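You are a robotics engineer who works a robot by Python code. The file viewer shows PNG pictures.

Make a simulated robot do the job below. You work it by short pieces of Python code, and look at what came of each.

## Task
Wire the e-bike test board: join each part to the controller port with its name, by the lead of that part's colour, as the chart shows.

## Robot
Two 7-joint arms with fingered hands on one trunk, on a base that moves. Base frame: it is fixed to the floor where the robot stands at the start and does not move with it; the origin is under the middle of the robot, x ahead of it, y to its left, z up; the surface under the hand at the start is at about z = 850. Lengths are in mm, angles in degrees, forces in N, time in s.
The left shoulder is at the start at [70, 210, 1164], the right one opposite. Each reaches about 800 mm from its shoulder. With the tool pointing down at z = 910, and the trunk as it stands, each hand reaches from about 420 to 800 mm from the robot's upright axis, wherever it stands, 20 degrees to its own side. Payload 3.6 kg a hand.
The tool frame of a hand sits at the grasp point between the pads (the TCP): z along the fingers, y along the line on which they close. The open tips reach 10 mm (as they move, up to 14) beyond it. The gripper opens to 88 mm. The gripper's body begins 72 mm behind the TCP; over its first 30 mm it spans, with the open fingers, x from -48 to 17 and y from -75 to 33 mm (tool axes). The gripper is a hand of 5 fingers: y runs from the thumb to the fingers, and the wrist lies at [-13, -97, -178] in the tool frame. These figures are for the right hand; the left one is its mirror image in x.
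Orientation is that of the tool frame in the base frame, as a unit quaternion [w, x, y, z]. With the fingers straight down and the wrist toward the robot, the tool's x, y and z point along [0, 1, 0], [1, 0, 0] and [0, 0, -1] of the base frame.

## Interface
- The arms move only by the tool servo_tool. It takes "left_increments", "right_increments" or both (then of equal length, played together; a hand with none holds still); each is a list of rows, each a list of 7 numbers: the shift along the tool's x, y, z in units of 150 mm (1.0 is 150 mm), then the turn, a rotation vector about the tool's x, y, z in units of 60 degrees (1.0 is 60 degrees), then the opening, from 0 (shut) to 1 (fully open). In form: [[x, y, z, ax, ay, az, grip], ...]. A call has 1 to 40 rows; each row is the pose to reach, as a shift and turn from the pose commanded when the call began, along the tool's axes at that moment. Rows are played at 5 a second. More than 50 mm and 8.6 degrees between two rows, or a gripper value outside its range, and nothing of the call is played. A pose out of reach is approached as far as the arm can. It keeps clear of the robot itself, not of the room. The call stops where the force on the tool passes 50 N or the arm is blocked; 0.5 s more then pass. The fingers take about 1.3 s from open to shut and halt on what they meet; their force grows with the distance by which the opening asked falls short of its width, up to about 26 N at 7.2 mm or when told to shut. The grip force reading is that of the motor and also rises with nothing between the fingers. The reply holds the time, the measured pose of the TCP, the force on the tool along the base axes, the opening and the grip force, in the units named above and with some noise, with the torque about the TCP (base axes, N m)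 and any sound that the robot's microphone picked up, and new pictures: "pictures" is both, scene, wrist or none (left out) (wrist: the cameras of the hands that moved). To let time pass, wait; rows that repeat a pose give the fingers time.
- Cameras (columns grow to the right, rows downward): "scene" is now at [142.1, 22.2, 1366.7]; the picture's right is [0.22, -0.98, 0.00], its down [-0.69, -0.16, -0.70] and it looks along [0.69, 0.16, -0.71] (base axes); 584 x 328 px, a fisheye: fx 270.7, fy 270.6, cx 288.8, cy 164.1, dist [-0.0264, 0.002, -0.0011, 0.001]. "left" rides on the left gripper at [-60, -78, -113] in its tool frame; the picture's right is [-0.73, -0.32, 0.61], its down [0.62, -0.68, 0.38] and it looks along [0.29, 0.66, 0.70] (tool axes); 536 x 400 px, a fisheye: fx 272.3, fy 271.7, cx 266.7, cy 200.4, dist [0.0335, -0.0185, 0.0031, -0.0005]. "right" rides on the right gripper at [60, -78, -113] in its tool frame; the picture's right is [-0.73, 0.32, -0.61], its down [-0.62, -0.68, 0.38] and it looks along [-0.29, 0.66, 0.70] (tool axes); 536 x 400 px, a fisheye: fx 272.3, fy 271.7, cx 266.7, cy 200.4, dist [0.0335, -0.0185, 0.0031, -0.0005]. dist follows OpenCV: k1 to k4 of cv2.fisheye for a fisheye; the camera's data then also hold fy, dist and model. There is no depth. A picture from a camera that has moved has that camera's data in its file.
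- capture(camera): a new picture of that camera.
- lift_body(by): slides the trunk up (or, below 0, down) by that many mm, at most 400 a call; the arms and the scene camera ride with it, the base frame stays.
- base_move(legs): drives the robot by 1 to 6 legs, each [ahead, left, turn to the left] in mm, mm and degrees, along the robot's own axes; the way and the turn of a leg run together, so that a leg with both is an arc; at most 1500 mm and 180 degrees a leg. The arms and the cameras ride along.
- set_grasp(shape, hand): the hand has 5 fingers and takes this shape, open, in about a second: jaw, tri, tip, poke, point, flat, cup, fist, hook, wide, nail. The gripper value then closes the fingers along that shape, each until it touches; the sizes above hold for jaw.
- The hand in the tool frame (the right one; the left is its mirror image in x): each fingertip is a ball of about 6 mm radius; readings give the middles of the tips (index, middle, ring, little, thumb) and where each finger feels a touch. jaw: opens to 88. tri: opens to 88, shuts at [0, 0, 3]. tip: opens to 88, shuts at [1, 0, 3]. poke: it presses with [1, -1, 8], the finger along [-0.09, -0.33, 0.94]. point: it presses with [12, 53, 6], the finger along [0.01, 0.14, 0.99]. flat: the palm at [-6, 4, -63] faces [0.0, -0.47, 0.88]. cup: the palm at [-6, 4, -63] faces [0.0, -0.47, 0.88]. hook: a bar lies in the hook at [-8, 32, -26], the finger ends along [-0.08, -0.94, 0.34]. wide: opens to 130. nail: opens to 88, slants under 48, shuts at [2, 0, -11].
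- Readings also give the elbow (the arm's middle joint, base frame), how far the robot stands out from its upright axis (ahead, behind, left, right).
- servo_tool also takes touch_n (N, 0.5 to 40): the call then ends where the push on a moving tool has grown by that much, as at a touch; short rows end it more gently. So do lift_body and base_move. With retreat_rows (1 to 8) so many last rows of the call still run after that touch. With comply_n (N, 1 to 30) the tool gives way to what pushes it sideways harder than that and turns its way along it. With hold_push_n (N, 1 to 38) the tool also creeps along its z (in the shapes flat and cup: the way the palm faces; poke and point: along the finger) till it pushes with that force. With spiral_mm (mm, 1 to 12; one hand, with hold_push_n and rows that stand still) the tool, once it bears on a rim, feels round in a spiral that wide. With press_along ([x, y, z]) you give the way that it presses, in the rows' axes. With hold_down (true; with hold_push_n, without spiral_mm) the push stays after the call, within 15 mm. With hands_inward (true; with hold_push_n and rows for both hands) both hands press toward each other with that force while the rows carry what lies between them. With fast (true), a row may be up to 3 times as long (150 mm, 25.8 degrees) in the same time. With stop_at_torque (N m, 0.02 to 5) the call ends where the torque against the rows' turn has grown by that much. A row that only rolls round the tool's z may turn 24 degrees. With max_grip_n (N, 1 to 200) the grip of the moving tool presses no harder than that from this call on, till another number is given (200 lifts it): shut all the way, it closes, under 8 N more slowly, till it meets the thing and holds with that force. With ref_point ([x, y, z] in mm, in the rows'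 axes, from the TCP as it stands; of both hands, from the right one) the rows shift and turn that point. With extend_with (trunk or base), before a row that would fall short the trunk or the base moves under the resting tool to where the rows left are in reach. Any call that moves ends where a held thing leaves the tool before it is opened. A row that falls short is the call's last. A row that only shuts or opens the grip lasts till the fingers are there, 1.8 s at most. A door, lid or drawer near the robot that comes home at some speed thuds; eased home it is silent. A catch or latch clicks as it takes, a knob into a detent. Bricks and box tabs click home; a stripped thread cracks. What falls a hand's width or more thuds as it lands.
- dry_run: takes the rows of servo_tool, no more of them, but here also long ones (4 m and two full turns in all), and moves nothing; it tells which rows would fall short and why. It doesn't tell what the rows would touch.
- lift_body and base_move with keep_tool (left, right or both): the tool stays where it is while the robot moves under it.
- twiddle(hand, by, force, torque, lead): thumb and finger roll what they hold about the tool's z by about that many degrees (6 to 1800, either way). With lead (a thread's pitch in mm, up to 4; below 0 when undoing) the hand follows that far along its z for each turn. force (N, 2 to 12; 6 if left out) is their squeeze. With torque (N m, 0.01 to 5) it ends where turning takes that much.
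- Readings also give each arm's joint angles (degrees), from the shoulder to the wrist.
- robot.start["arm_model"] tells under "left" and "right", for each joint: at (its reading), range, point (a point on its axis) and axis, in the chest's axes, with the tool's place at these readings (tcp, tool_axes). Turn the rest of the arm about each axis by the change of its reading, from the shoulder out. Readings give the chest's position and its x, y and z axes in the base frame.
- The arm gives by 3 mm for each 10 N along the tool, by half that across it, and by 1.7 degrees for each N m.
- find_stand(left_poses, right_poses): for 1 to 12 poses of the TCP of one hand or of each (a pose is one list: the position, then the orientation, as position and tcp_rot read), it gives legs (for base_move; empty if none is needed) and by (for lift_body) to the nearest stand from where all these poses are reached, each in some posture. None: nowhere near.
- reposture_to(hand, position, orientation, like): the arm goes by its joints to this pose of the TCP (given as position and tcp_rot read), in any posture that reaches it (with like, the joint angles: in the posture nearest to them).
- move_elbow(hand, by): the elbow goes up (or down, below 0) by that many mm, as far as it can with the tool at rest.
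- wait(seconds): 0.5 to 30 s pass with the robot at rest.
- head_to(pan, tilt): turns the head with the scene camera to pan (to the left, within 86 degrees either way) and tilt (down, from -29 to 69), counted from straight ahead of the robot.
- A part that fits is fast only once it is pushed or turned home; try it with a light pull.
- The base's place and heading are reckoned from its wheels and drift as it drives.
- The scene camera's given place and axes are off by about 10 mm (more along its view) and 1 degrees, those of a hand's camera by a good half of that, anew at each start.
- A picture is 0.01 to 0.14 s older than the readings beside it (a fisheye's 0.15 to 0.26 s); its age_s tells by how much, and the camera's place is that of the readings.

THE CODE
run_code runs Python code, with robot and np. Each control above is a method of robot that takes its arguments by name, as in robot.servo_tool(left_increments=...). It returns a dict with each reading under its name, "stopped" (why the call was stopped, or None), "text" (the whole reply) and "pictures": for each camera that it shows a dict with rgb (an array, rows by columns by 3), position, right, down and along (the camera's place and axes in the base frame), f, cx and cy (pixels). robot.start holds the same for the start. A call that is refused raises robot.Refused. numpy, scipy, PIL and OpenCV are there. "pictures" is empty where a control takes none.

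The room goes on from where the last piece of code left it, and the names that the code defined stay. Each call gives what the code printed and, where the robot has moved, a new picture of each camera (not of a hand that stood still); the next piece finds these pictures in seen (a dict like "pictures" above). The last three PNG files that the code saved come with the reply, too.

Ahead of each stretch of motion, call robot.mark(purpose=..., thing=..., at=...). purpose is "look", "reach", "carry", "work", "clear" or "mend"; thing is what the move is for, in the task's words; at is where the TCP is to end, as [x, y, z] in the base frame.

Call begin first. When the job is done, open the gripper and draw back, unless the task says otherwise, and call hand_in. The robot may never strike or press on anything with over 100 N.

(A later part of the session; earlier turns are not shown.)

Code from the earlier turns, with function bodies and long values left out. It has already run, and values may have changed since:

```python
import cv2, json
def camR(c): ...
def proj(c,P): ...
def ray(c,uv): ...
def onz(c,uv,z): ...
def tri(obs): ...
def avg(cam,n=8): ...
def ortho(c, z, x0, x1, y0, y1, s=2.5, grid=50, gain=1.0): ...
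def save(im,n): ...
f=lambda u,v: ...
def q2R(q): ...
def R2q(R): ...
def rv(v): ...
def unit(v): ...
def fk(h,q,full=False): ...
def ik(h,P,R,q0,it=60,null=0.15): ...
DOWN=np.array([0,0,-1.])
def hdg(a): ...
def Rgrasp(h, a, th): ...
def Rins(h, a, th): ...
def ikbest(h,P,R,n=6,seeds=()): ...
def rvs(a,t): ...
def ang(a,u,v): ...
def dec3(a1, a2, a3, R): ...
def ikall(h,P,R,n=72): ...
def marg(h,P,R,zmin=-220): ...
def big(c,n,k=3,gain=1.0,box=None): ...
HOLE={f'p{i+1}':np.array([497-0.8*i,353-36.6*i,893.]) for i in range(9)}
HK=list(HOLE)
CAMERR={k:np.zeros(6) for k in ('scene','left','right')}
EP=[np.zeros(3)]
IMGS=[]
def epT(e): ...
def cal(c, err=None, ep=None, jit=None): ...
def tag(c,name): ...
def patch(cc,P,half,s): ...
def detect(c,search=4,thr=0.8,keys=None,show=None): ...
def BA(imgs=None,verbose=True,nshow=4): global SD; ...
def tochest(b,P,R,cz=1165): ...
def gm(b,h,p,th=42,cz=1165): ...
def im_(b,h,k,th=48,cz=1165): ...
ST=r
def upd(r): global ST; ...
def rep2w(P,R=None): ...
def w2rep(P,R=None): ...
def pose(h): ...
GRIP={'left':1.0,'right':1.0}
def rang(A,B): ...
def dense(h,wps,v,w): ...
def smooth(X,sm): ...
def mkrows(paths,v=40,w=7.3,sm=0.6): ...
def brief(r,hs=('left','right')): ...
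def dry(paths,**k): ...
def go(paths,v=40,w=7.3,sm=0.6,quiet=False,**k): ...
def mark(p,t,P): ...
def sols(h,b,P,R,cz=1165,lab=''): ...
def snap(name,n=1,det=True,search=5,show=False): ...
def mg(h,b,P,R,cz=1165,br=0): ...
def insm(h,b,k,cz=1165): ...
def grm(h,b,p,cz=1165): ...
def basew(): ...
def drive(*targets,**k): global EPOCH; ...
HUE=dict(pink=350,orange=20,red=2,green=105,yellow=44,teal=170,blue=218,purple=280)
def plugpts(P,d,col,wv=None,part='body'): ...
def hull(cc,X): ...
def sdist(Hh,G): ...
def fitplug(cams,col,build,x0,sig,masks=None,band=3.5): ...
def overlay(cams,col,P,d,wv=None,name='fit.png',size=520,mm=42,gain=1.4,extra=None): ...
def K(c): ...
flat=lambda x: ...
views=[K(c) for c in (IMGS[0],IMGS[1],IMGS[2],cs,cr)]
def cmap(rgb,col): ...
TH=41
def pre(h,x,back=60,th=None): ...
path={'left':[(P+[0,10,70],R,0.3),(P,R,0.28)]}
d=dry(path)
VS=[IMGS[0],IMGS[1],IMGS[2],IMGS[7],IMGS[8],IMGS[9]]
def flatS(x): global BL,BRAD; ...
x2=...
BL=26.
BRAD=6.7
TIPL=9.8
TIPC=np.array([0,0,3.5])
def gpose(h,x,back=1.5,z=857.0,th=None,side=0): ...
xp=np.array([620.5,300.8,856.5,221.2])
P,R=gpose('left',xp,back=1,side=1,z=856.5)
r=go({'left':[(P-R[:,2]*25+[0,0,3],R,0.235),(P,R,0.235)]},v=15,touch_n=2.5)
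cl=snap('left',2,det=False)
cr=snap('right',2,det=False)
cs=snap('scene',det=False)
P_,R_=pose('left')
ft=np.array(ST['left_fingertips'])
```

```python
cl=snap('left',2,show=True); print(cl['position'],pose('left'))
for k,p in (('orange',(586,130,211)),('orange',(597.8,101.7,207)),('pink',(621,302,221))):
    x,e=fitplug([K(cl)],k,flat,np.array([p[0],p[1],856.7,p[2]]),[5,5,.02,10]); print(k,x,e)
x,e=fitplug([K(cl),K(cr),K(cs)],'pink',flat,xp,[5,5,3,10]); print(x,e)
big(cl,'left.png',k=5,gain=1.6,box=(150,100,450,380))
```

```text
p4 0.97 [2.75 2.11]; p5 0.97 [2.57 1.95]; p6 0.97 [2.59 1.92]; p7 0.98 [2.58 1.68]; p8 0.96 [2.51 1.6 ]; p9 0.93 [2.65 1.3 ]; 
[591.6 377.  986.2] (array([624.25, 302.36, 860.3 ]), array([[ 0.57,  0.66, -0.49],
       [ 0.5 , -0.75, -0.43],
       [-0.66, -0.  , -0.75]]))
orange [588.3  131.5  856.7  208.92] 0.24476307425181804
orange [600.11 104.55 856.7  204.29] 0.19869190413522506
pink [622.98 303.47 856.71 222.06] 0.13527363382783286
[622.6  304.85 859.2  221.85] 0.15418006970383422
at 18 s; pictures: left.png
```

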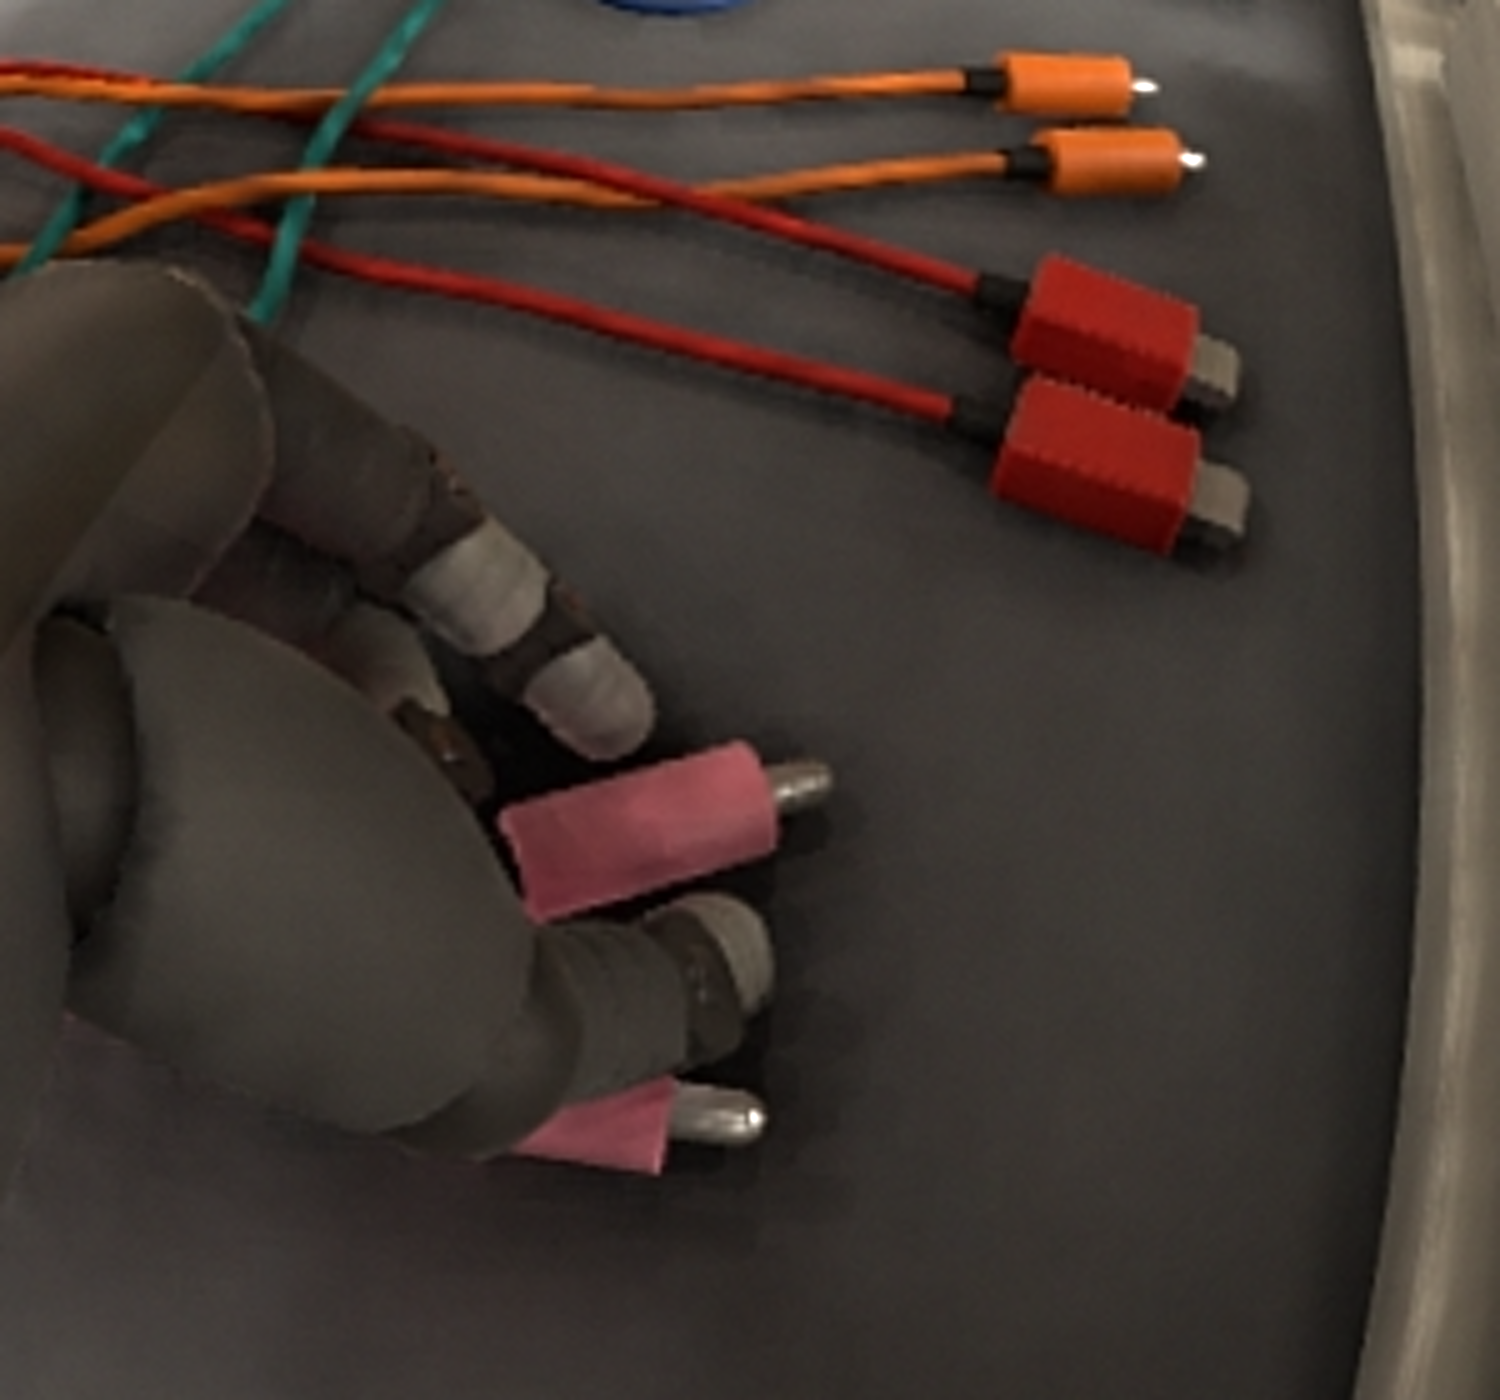

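```python
def camtool(c):
    P,R=ST[c['name']+'_position'],q2R(ST[c['name']+'_tcp_rot']); return R.T@(c['position']-P), R.T@camR(c)
print(camtool(cl))
r=upd(robot.wait(seconds=0.5)); brief(r,['left'])
cl=snap('left',2,show=True); print(cl['position'],cl['age_s'],camtool(cl))
for i in range(3): print(robot.capture(camera='left')['pictures']['left']['position'])
```

```text
(array([ -60.23,  -78.74, -114.46]), array([[-0.73,  0.62,  0.29],
       [-0.32, -0.68,  0.66],
       [ 0.61,  0.38,  0.7 ]]))
t 18.9 stopped: None | base [175.3, 196.6, -9.8] chest z 1224.6
  >> left_mean force [-0.56, -0.07, 1.03]
  >> left_touch [None, None, None, None, [4.3, -19.6, 9.2]]
  >> right_mean force [0.0, -0.03, -0.17]
  left [624.75 302.86 859.8 ] F [0.0, -0.5, 0.9] w 20.4 gf 0.0 q [ 46  62 -77  96 127 -40 -28]
p4 0.96 [2.13 1.46]; p5 0.97 [1.86 1.37]; p6 0.97 [1.96 1.33]; p7 0.98 [2.05 1.09]; p8 0.96 [2.08 0.97]; p9 0.94 [2.09 0.76]; 
[591.8 377.1 986.1] 0.227 (array([ -60.86,  -78.64, -114.44]), array([[-0.73,  0.62,  0.29],
       [-0.32, -0.68,  0.66],
       [ 0.61,  0.38,  0.7 ]]))
[591.8 377.1 986.1]
[591.8 377.1 986.1]
[591.8 377.1 986.1]
at 19 s; pictures: scene
```

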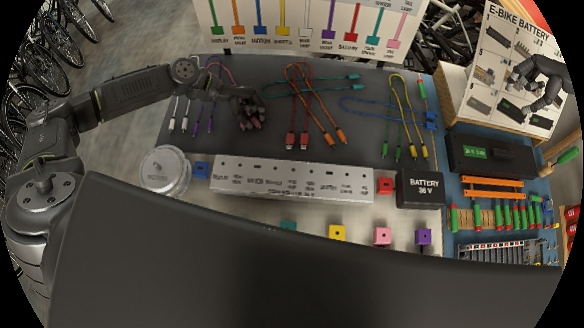

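```python
for c in IMGS[-6:]: print(c['name'],c['position'],c['along'],len(c['obs']),c.get('jit'))
hov=[c for c in IMGS if c['name']=='left'][-3]
Ph,Rh=w2rep([650.48,328.71,903.2],Rgrasp('left',221,41)); print(Rh.T@(hov['position']-Ph))
IMGS[:]=[c for c in IMGS if c is not IMGS[-2]]
BA(nshow=5)
P_,R_=pose('left'); ft=np.array(ST['left_fingertips']); print(proj(K(cl),P_+ft@R_.T))
```

```text
left [ 426.3  546.1 1253.2] [ 0.26 -0.6  -0.75] 18 [-0.06  0.15  0.06 -0.08 -0.02  0.01]
left [ 616.2  400.5 1029.4] [ 0.25 -0.65 -0.72] 11 [ 0.09 -0.05 -0.03 -0.    0.01 -0.01]
right [ 451.5 -168.2 1291.8] [ 0.58  0.3  -0.76] 18 [ 0.21  0.25 -0.24 -0.03 -0.01  0.04]
scene [ 289.   190.7 1395.3] [ 0.36  0.02 -0.93] 14 [ 0.26  0.19  0.   -0.11  0.07  0.02]
left [591.6 377.  986.2] [ 0.25 -0.65 -0.72] 6 None
left [591.8 377.1 986.1] [ 0.25 -0.65 -0.72] 6 None
[ -62.9   -77.83 -112.53]
scene [-12.61   0.03   1.     1.67   0.05  -0.45] sd [1.47 1.77 1.25 0.18 0.16 0.14]
left [-5.57 -4.8   5.45 -0.26  0.53  0.2 ] sd [0.86 1.33 0.97 0.07 0.09 0.1 ]
right [-7.11  7.96  1.73 -0.19 -0.09  0.11] sd [1.52 1.25 0.91 0.1  0.12 0.1 ]
EP [3.71 3.59 0.17] [0.49 0.44 0.06] p1 [495.77 351.66 894.77] p9 [485.99  63.23 894.79] [0.96 0.65 1.38] row z 882.7
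left 18 rms 0.05 max 0.10 jit [-0.1   0.15  0.07 -0.07 -0.05 -0.  ]
left 11 rms 0.05 max 0.10 jit [-0.21  0.17  0.03  0.03 -0.05 -0.01]
right 18 rms 0.09 max 0.27 jit [ 0.23  0.24 -0.23 -0.03 -0.    0.03]
scene 14 rms 0.05 max 0.11 jit [ 0.25  0.18  0.04 -0.1   0.07  0.01]
left 6 rms 0.16 max 0.33 jit [ 0.38 -0.19 -0.1  -0.05  0.11  0.04]
[[267.86 239.44]
 [211.11 254.05]
 [181.35 272.55]
 [159.14 283.12]
 [290.76 287.96]]
at 19 s; pictures: none, as the robot has not moved
```

```python
mark('reach','pink lead, first plug',pose('left')[0])
r=upd(robot.servo_tool(left_increments=[[0,0,0,0,0,0,0.0]])); GRIP['left']=0; brief(r,['left']); print(r['left_fingertips'])
cl=snap('left',2,det=False); big(cl,'left.png',k=6,gain=1.7,box=(200,180,380,340)); print(camtool(cl)[0])
```

```text
t 19.8 stopped: None | base [175.3, 196.6, -9.8] chest z 1224.6
  >> left_mean force [0.02, -0.17, 1.9]
  >> left_touch [[-1.8, 4.8, 4.7], None, None, None, [-0.2, -8.9, 4.9]]
  >> right_mean force [0.15, 0.09, 0.12]
  >> left joints allow a turn about the tool's z of [50.0, -160.0]
  left [625.41 303.21 860.2 ] F [-0.3, 1.2, 2.2] w 3.6 gf 21.8 q [ 46  62 -77  96 127 -40 -28]
[[-1.9, 9.0, 3.9], [7.0, -2.6, -39.1], [20.5, -6.1, -46.7], [30.7, -7.2, -52.1], [-1.1, -11.8, 4.1]]
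[ -61.8   -78.81 -113.82]
at 20 s; pictures: scene, left, left.png
```

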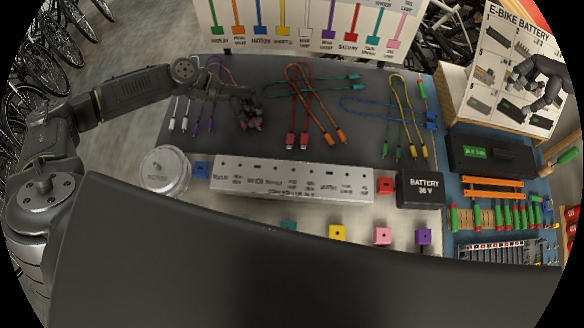

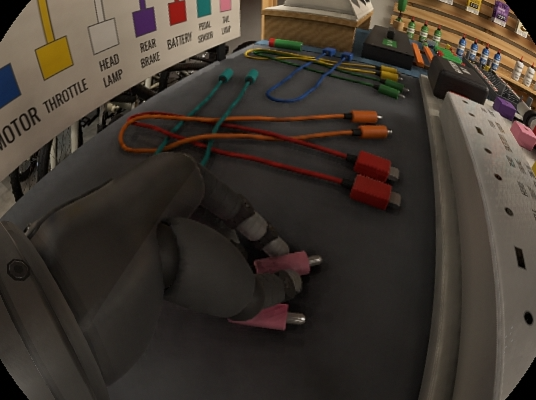

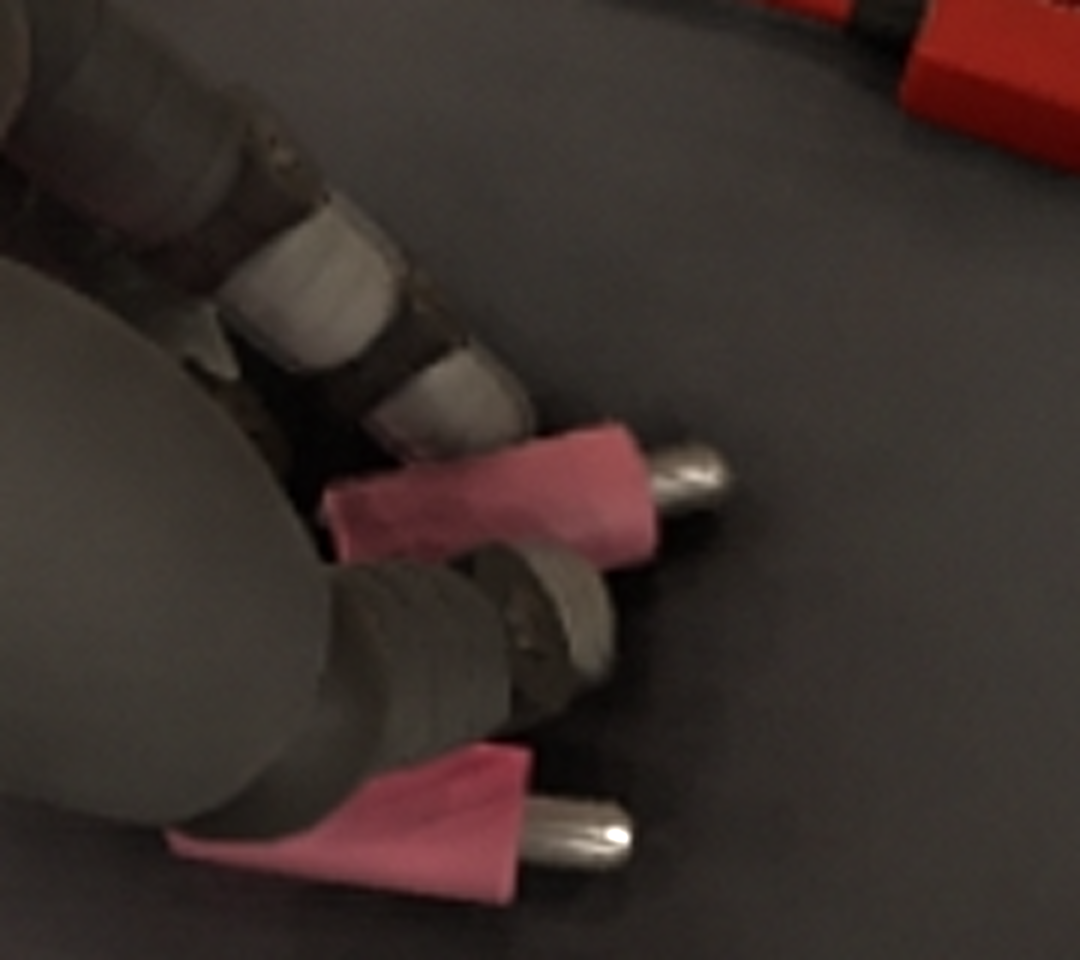

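```python
def hoverpose(h,k,a,height=25,th=None):
    R=Rins(h,a,90-(th or TH)); return HOLE[k]+[0,0,height+TIPL+BL/2]-R@np.array([0,-1.5,3.5]),R
P0,R0=pose('left'); P,R=hoverpose('left','p9',-88)
path={'left':[(P0+[-4,-4,45],R0,0),(P+[25,40,25],R,0),(P,R,0)]}
d=dry(path)
if 'every row' in d['text']:
    mark('carry','pink lead plug to the TAIL LAMP port',P); r=go(path); print(r['left_fingertips'])
    cl=snap('left',3,show=True); cr=snap('right',3); cs=snap('scene'); print(camtool(cl)[0])
    big(cl,'left.png',gain=1.5); big(cr,'right.png',gain=1.5); big(cs,'scene.png',gain=1.4)
```

```text
25 rows: every row is in reach
left fingertips at the last pose, as now bent (base frame): [[473.0, 59.0, 941.0], [481.0, 88.0, 978.0], [485.0, 84.0, 993.0], [486.0, 82.0, 1004.0], [491.0, 59.0, 943.0]]
t 21.4 stopped: stopped in row 5 (left hand): the held thing left the tool; the commanded pose is now the measured one | base [175.3, 196.6, -9.8] chest z 1224.6
  >> left joints allow a turn about the tool's z of [60.0, -160.0]
  >> stopped in row 5 (left hand) the held thing left the tool; the commanded pose is now the measured one
  left [620.63 296.19 896.3 ] F [0.3, 0.4, -0.1] w 0.0 gf 12.6 q [ 49  65 -76 102 123 -40 -23]
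   off by [-136.23 -230.37   48.58] 142.2 deg
[[-3.0, -2.8, 0.4], [7.0, -2.6, -40.6], [20.5, -6.1, -46.7], [30.7, -7.2, -52.1], [6.2, 1.1, -0.2]]
p2 0.97 [4.01 1.92]; p3 0.99 [4.77 2.46]; 
[ -61.19  -78.19 -112.11]
at 21 s; pictures: scene, left, left.png, right.png, scene.png
```

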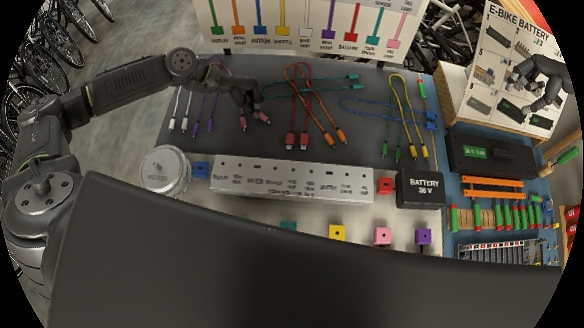

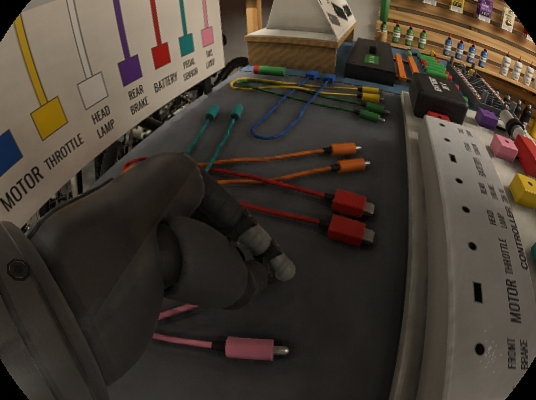

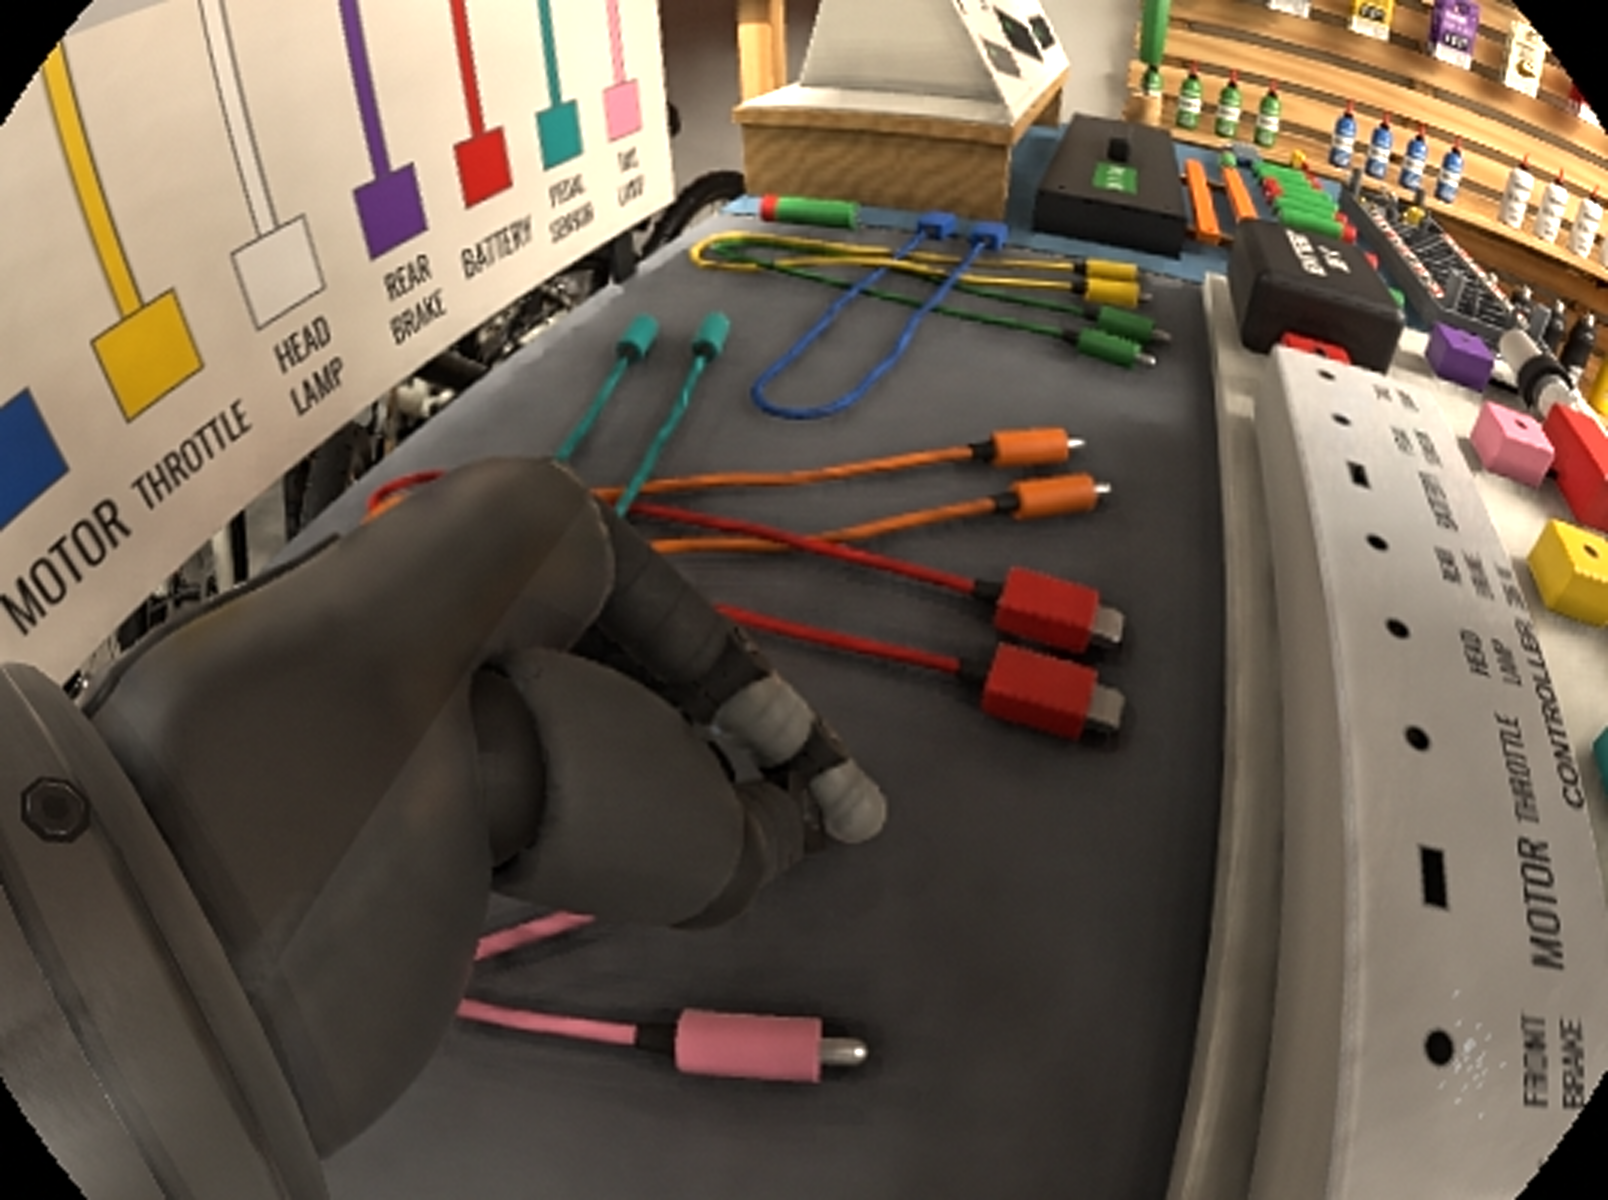

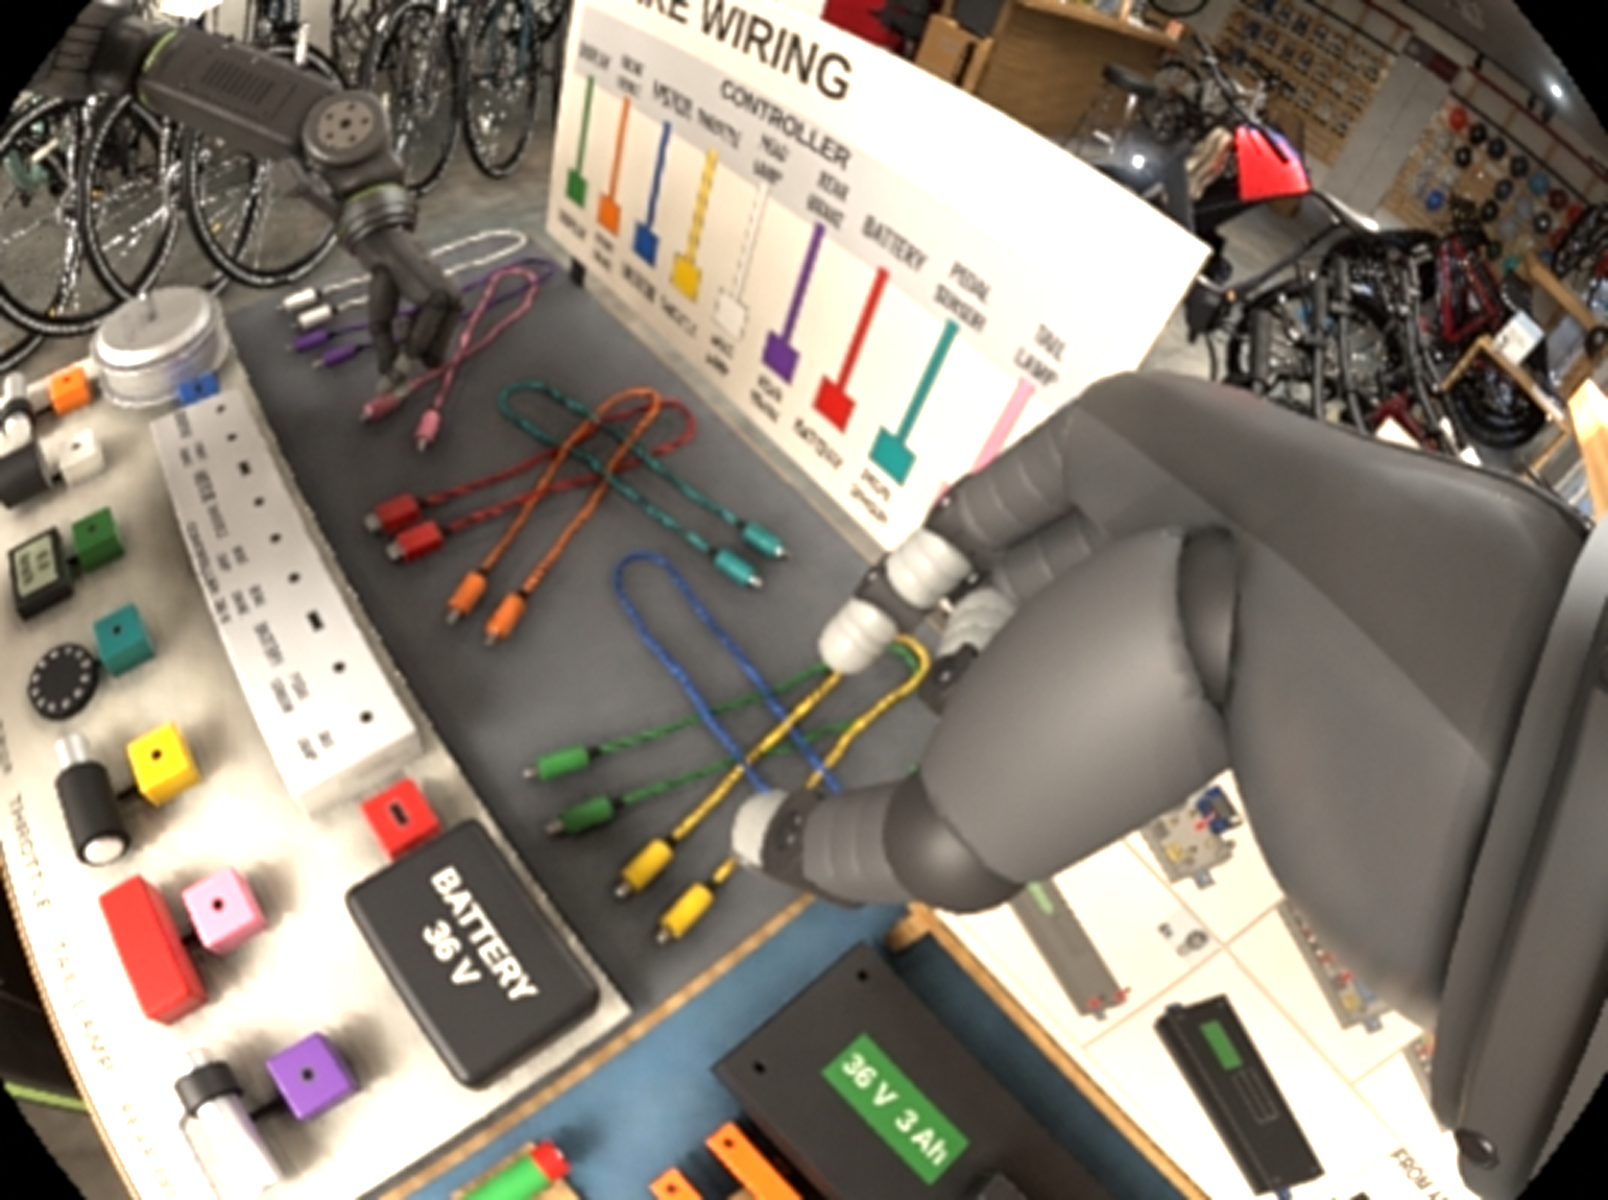

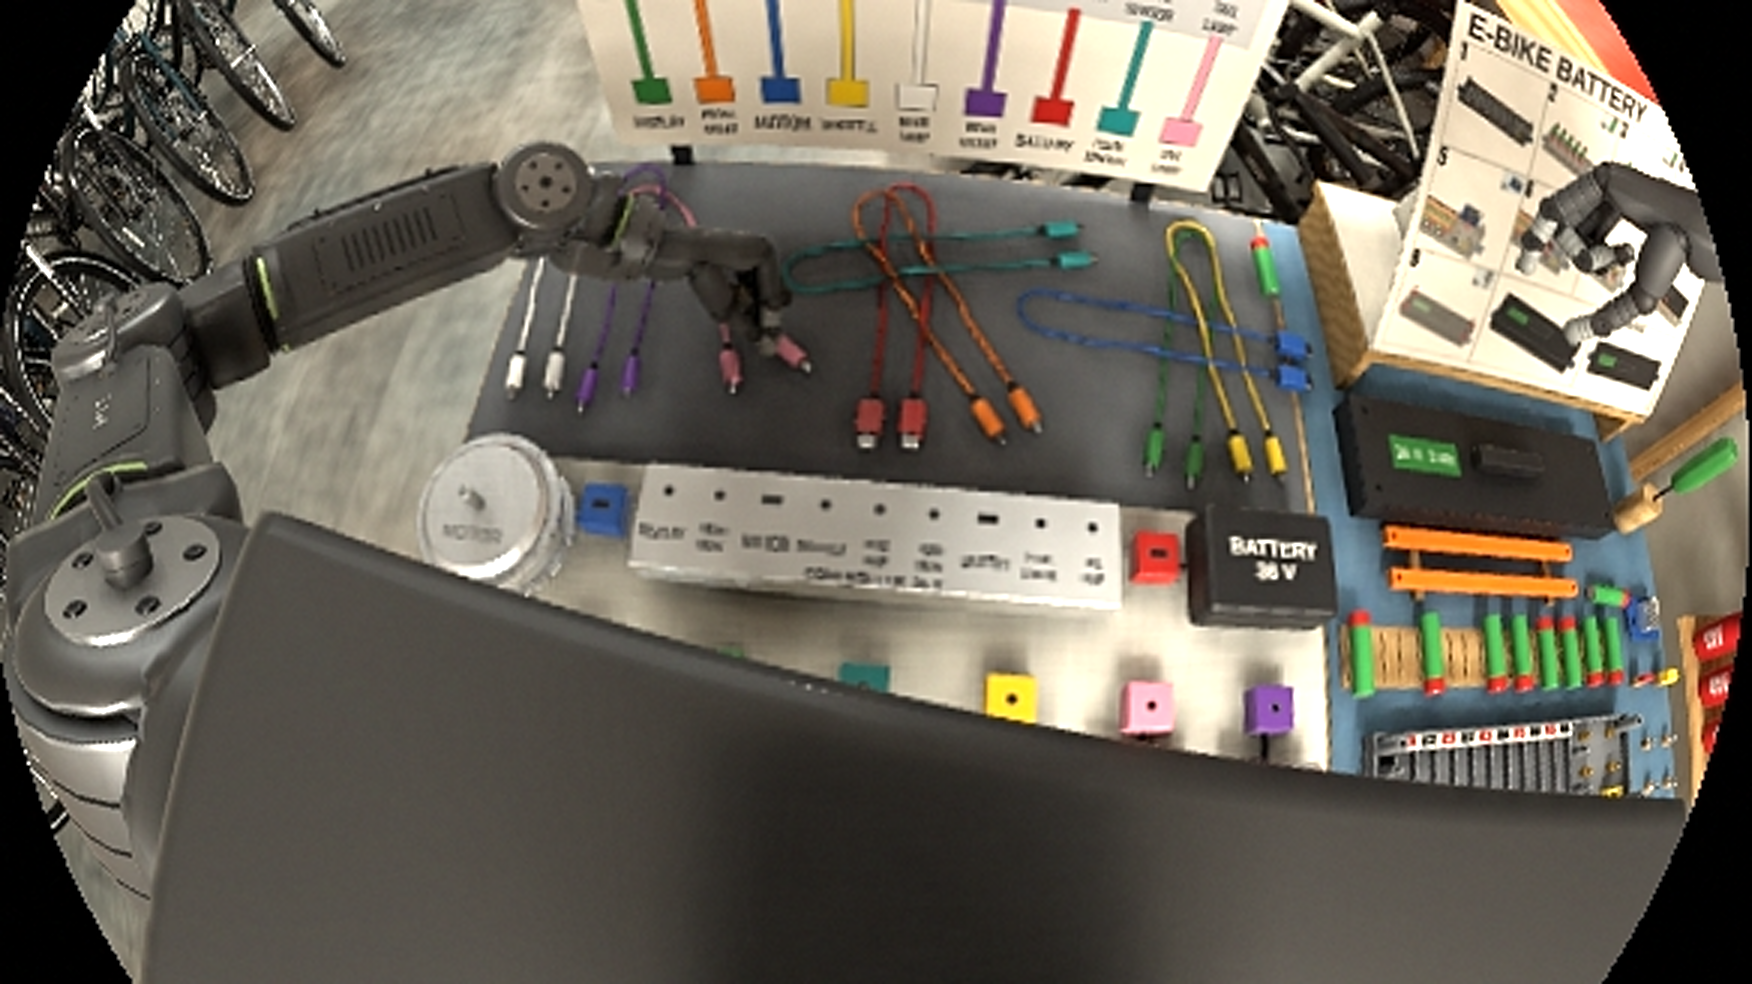

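```python
IMGS[:]=[c for c in IMGS if c is not cl]
detect(cl,search=9,show=True); IMGS.append(cl); BA(nshow=3)
def topv(cs_,x0,x1,y0,y1,s=5,z=857,grid=20,gain=1.5,n='top.png'): save(np.hstack([ortho(K(c),z,x0,x1,y0,y1,s=s,grid=grid,gain=gain) for c in cs_]),n)
topv([cs,cr],580,700,240,370,s=6)
x,e=fitplug([K(cr),K(cs)],'pink',flat,np.array([630,285,856.8,222]),[5,5,.3,10]); print(x,e)
overlay([K(cr),K(cs)],'pink',*flat(x))
```

```text
p2 0.97 [4.01 1.92]; p3 0.99 [4.77 2.46]; p4 0.99 [5.55 3.16]; p5 0.99 [6.27 3.82]; p6 0.99 [7.17 4.78]; p7 0.98 [7.95 5.81]; p8 0.98 [8.79 6.89]; pink 0.96 [8.67 0.57]; 
scene [-12.13   0.86   2.02   1.62   0.02  -0.49] sd [1.38 1.72 1.17 0.17 0.15 0.13]
left [-4.29 -3.52  6.31 -0.19  0.59  0.2 ] sd [0.82 1.27 0.92 0.07 0.08 0.09]
right [-7.4   9.35  2.78 -0.15 -0.14  0.09] sd [1.45 1.21 0.86 0.09 0.11 0.09]
EP [3.16 2.92 0.1 ] [0.46 0.41 0.06] p1 [495.05 351.3  893.14] p9 [485.39  62.83 893.13] [0.93 0.62 1.31] row z 881.0
right 18 rms 0.09 max 0.22 jit [ 0.2   0.25 -0.23 -0.04 -0.02  0.01]
scene 14 rms 0.04 max 0.07 jit [ 0.15  0.11  0.03 -0.09  0.05 -0.02]
left 8 rms 0.63 max 2.07 jit [ 1.41 -0.71 -0.25  0.12  0.54  0.14]
[635.15 284.68 856.35 224.97] 0.19431245140762018
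at 21 s; pictures: top.png, fit.png
```

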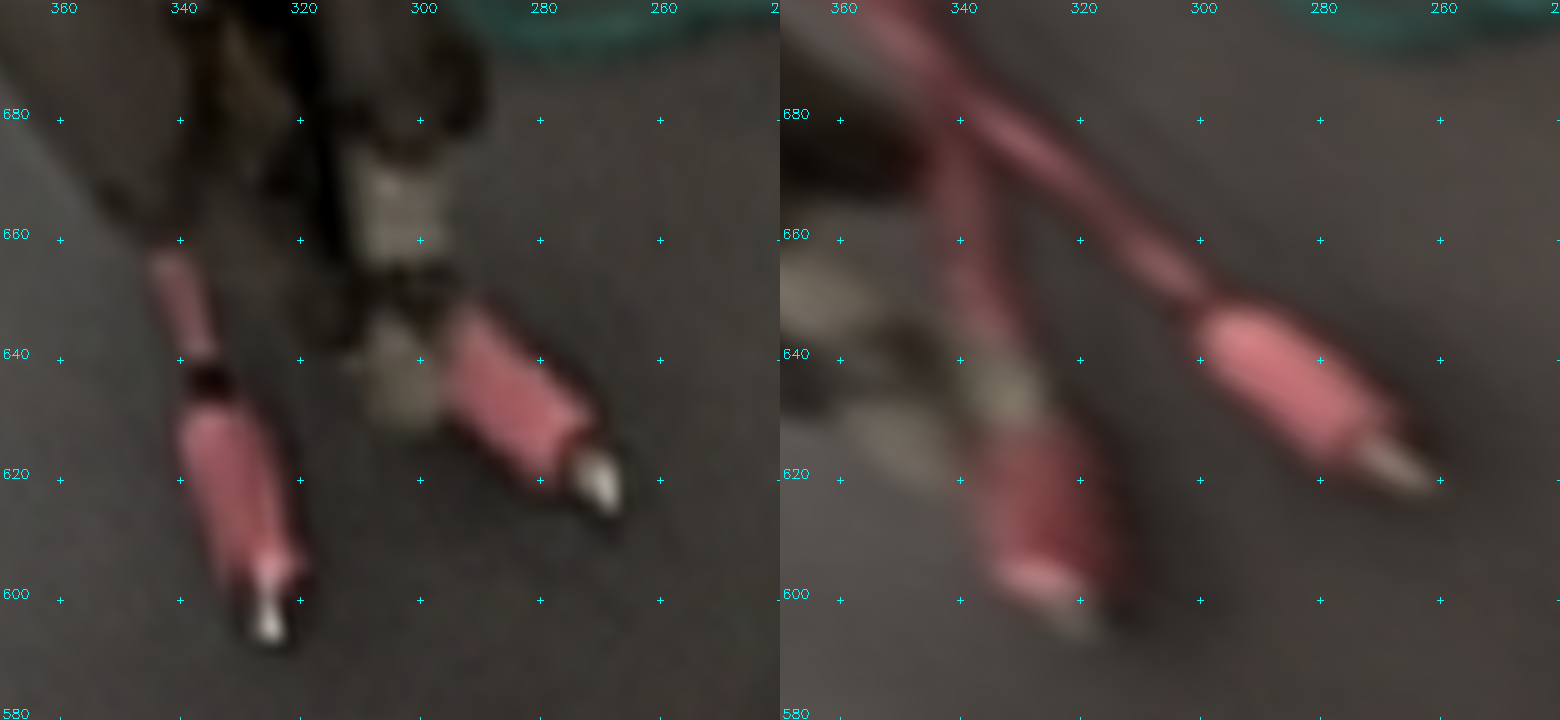

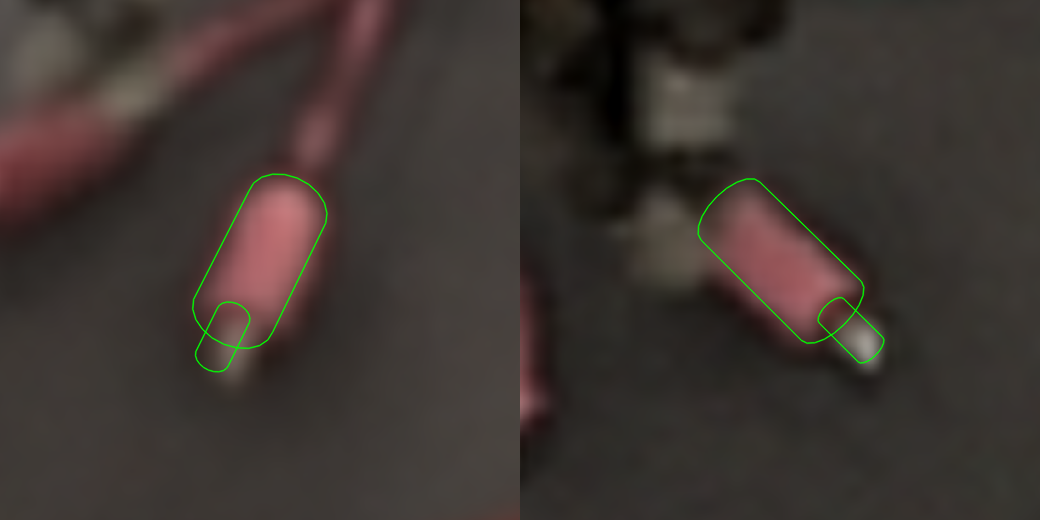

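```python
import inspect
IMGS[:]=[c for c in IMGS if c is not cl]
for i,c in enumerate(IMGS):
    c['js']=1 if i<3 else (3 if c['name']!='scene' else 1)
hov['js']=8
src_note='js = per-picture slack'
def BA(imgs=None,verbose=True,nshow=3):
    imgs=[c for c in (imgs or IMGS) if c['obs']]; nh=len(HK); ne=len(EP); cams=list(CAMERR)
    iE=3*nh+18; iJ=iE+3*ne
    x=np.r_[np.ravel([HOLE[k] for k in HK]),np.ravel([CAMERR[k] for k in cams]),np.ravel(EP),np.ravel([c.get('jit',np.zeros(6)) for c in imgs])]
    idx=[[HK.index(k) for k in c['obs']] for c in imgs]; uvs=[np.array(list(c['obs'].values())) for c in imgs]
    def rimg(x,i):
        c=imgs[i]; j=cams.index(c['name']); H=x[:3*nh].reshape(-1,3); jit=x[iJ+6*i:iJ+6*i+6]
        cc=cal(c,x[3*nh+6*j:3*nh+6*j+6],x[iE+3*c['ep']:iE+3*c['ep']+3],jit)
        d=(proj(cc,H[idx[i]])-uvs[i]).ravel()/0.15
        s=np.array([.35,.35,.35,.08,.08,.08])*(3 if c['name']=='scene' else 1)*c.get('js',1)
        return np.r_[d,jit/s]
    def rpri(x):
        H=x[:3*nh].reshape(-1,3); C=x[3*nh:iE].reshape(3,6); E=x[iE:iJ].reshape(-1,3)
        o=[(C[0]/[10,10,15,1,1,1]),(C[1:]/[5,5,6,.6,.6,.6]).ravel(),E[0]*100,(np.diff(E,axis=0)/[15,15,1.5]).ravel()]
        o+=[np.diff(H[:9],2,axis=0).ravel()/.05,(H[:9,2]-H[:9,2].mean())/.05,(H[9:,2]-H[9:,2].mean())/.1,np.diff(H[11:],2,axis=0).ravel()/.3]
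        o+=[[(np.linalg.norm(H[0]-H[8])-288)/.3]]
        if ZPRI: o+=[[(H[:9,2].mean()-ZPRI[0])/ZPRI[1]]]
        return np.concatenate(o)
    for it in range(10):
        N=len(x); A=np.zeros((N,N)); b=np.zeros(N); 
        def acc(fun,cols,rob=False):
            r0=fun(x); J=np.zeros((len(r0),len(cols)))
            for n,k in enumerate(cols):
                y=x.copy(); y[k]+=1e-3; J[:,n]=(fun(y)-r0)/1e-3
            w=np.ones(len(r0))
            if rob: w=1/np.sqrt(1+(r0/2)**2)
            A[np.ix_(cols,cols)]+=J.T@(J*w[:,None]); b[cols]-=J.T@(r0*w)
        acc(rpri,list(range(iJ)))
        for i,c in enumerate(imgs):
            j=cams.index(c['name'])
            cols=[3*k+a for k in idx[i] for a in range(3)]+list(range(3*nh+6*j,3*nh+6*j+6))+list(range(iE+3*c['ep'],iE+3*c['ep']+3))+list(range(iJ+6*i,iJ+6*i+6))
            acc(lambda y:rimg(y,i),cols,True)
        dx=np.linalg.solve(A+1e-5*np.eye(N),b); x+=dx
        if np.abs(dx).max()<0.03: break
    SD=np.sqrt(np.diag(np.linalg.inv(A+1e-5*np.eye(N))))
    for n,k in enumerate(HK): HOLE[k]=x[3*n:3*n+3].copy()
    for j,k in enumerate(cams): CAMERR[k]=x[3*nh+6*j:3*nh+6*j+6].copy()
    for e in range(ne): EP[e]=x[iE+3*e:iE+3*e+3].copy()
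    for i,c in enumerate(imgs): c['jit']=x[iJ+6*i:iJ+6*i+6].copy()
    if verbose:
        for j,k in enumerate(cams):
            if j: print(k,CAMERR[k],'sd',SD[3*nh+6*j:3*nh+6*j+6])
        print('EP',EP[-1],SD[iJ-3:iJ],'p1',HOLE['p1'],'p9',HOLE['p9'],SD[24:27],'row z %.1f'%HOLE['teal'][2])
        for i,c in list(enumerate(imgs))[-nshow:]:
            d=proj(cal(c,jit=c['jit']),[HOLE[k] for k in c['obs']])-uvs[i]; print(c['name'],len(d),'rms %.2f max %.2f'%(np.sqrt((d**2).mean()),np.abs(d).max()),'jit',c['jit'])
ZPRI=None
BA(nshow=12)
def Rg(h,a,th=None,roll=3.5):
    R=Rgrasp(h,a,th or TH); return rv(np.cross(R[:,1],DOWN)*np.radians(roll))@R
def settle(): return upd(robot.wait(seconds=0.5))
xp=np.array([635,284.5,856.8,226.])
R=Rg('left',xp[3]); P=xp[:3]-50*R[:,2]+3*hdg(xp[3])*-1; print(R[:,1])
mark('mend','pink lead, first plug',xp[:3])
r=go({'left':[(P,R,0.27)]},v=25); settle()
cl=snap('left',2,show=True); cr=snap('right',2); cs=snap('scene'); BA(); print(camtool(cl)[0])
x,e=fitplug([K(cl)],'pink',flat,xp,[5,5,.05,10]); print(x,e)
x2,e=fitplug([K(cl),K(cr),K(cs)],'pink',flat,xp,[5,5,5,10]); print(x2,e)
overlay([K(cl),K(cr),K(cs)],'pink',*flat(x))
```

```text
left [-6.07 -6.06  4.86 -0.29  0.46  0.06] sd [1.29 1.62 1.22 0.12 0.13 0.12]
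right [-5.66  6.57  1.66 -0.03 -0.16  0.01] sd [1.75 1.62 1.11 0.12 0.15 0.13]
EP [3.17 3.01 0.13] [0.76 0.65 0.09] p1 [496.24 351.14 896.56] p9 [487.14  63.13 896.57] [1.22 0.87 1.87] row z 884.4
left 7 rms 0.05 max 0.10 jit [-0.21 -0.72  0.95  0.06 -0.03  0.02]
right 15 rms 0.08 max 0.30 jit [-0.01  1.02  0.72 -0.1   0.07  0.01]
scene 16 rms 0.05 max 0.10 jit [-0.16  0.15 -0.14  0.04  0.01  0.01]
scene 14 rms 0.04 max 0.07 jit [-0.25 -0.03  0.25 -0.02 -0.03 -0.05]
right 18 rms 0.05 max 0.09 jit [-0.67 -1.16  1.64 -0.06  0.02 -0.16]
left 18 rms 0.04 max 0.09 jit [-0.49  0.73  0.4  -0.07 -0.06 -0.03]
left 11 rms 0.03 max 0.06 jit [-0.15  0.7  -0.7   0.12 -0.14 -0.  ]
right 18 rms 0.04 max 0.11 jit [ 0.11  0.54 -0.05  0.01  0.04  0.02]
scene 14 rms 0.04 max 0.11 jit [ 0.26  0.13 -0.   -0.07 -0.   -0.02]
left 6 rms 0.06 max 0.14 jit [ 0.62 -0.43 -0.21 -0.13  0.09  0.05]
right 18 rms 0.05 max 0.17 jit [ 0.18  0.95 -0.43 -0.04 -0.01  0.03]
scene 14 rms 0.04 max 0.08 jit [ 0.31  0.14 -0.23 -0.12  0.02 -0.01]
[ 0.72 -0.69 -0.06]
t 23.1 stopped: None | base [175.3, 196.6, -9.8] chest z 1224.6
  >> left joints allow a turn about the tool's z of [50.0, -140.0]
  left [660.93 307.09 893.1 ] F [-0.3, 0.8, 0.4] w 21.6 gf 0.1 q [ 52  62 -76  94 122 -44 -15]
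   off by [0.6  1.56 1.37] 0.5 deg
p2 0.97 [3.34 2.72]; p4 0.99 [3.25 3.46]; p5 0.98 [3.11 3.61]; p6 0.98 [3.27 3.92]; p7 0.98 [3.1  4.13]; p8 0.98 [3.04 4.62]; p9 0.98 [3.07 4.66]; 
left [-3.68 -4.69  5.97 -0.32  0.41 -0.01] sd [1.01 1.45 1.02 0.1  0.11 0.12]
right [-6.93  8.14  3.47 -0.01 -0.19 -0.03] sd [1.59 1.36 0.82 0.09 0.12 0.11]
EP [3.21 2.06 0.12] [0.57 0.48 0.07] p1 [495.52 350.99 893.91] p9 [486.72  62.92 893.92] [1.09 0.71 1.52] row z 881.7
left 7 rms 0.06 max 0.11 jit [ 0.38 -0.22 -0.01 -0.03  0.02 -0.03]
right 18 rms 0.04 max 0.11 jit [ 0.04  0.09  0.05 -0.01  0.02 -0.  ]
scene 14 rms 0.04 max 0.10 jit [-0.06  0.03  0.03 -0.06 -0.02 -0.02]
[ -59.31  -80.64 -114.1 ]
[635.56 285.86 856.78 227.12] 0.1462618337982172
[635.58 285.57 856.2  227.15] 0.15224446284411552
at 24 s; pictures: scene, left, fit.png
```

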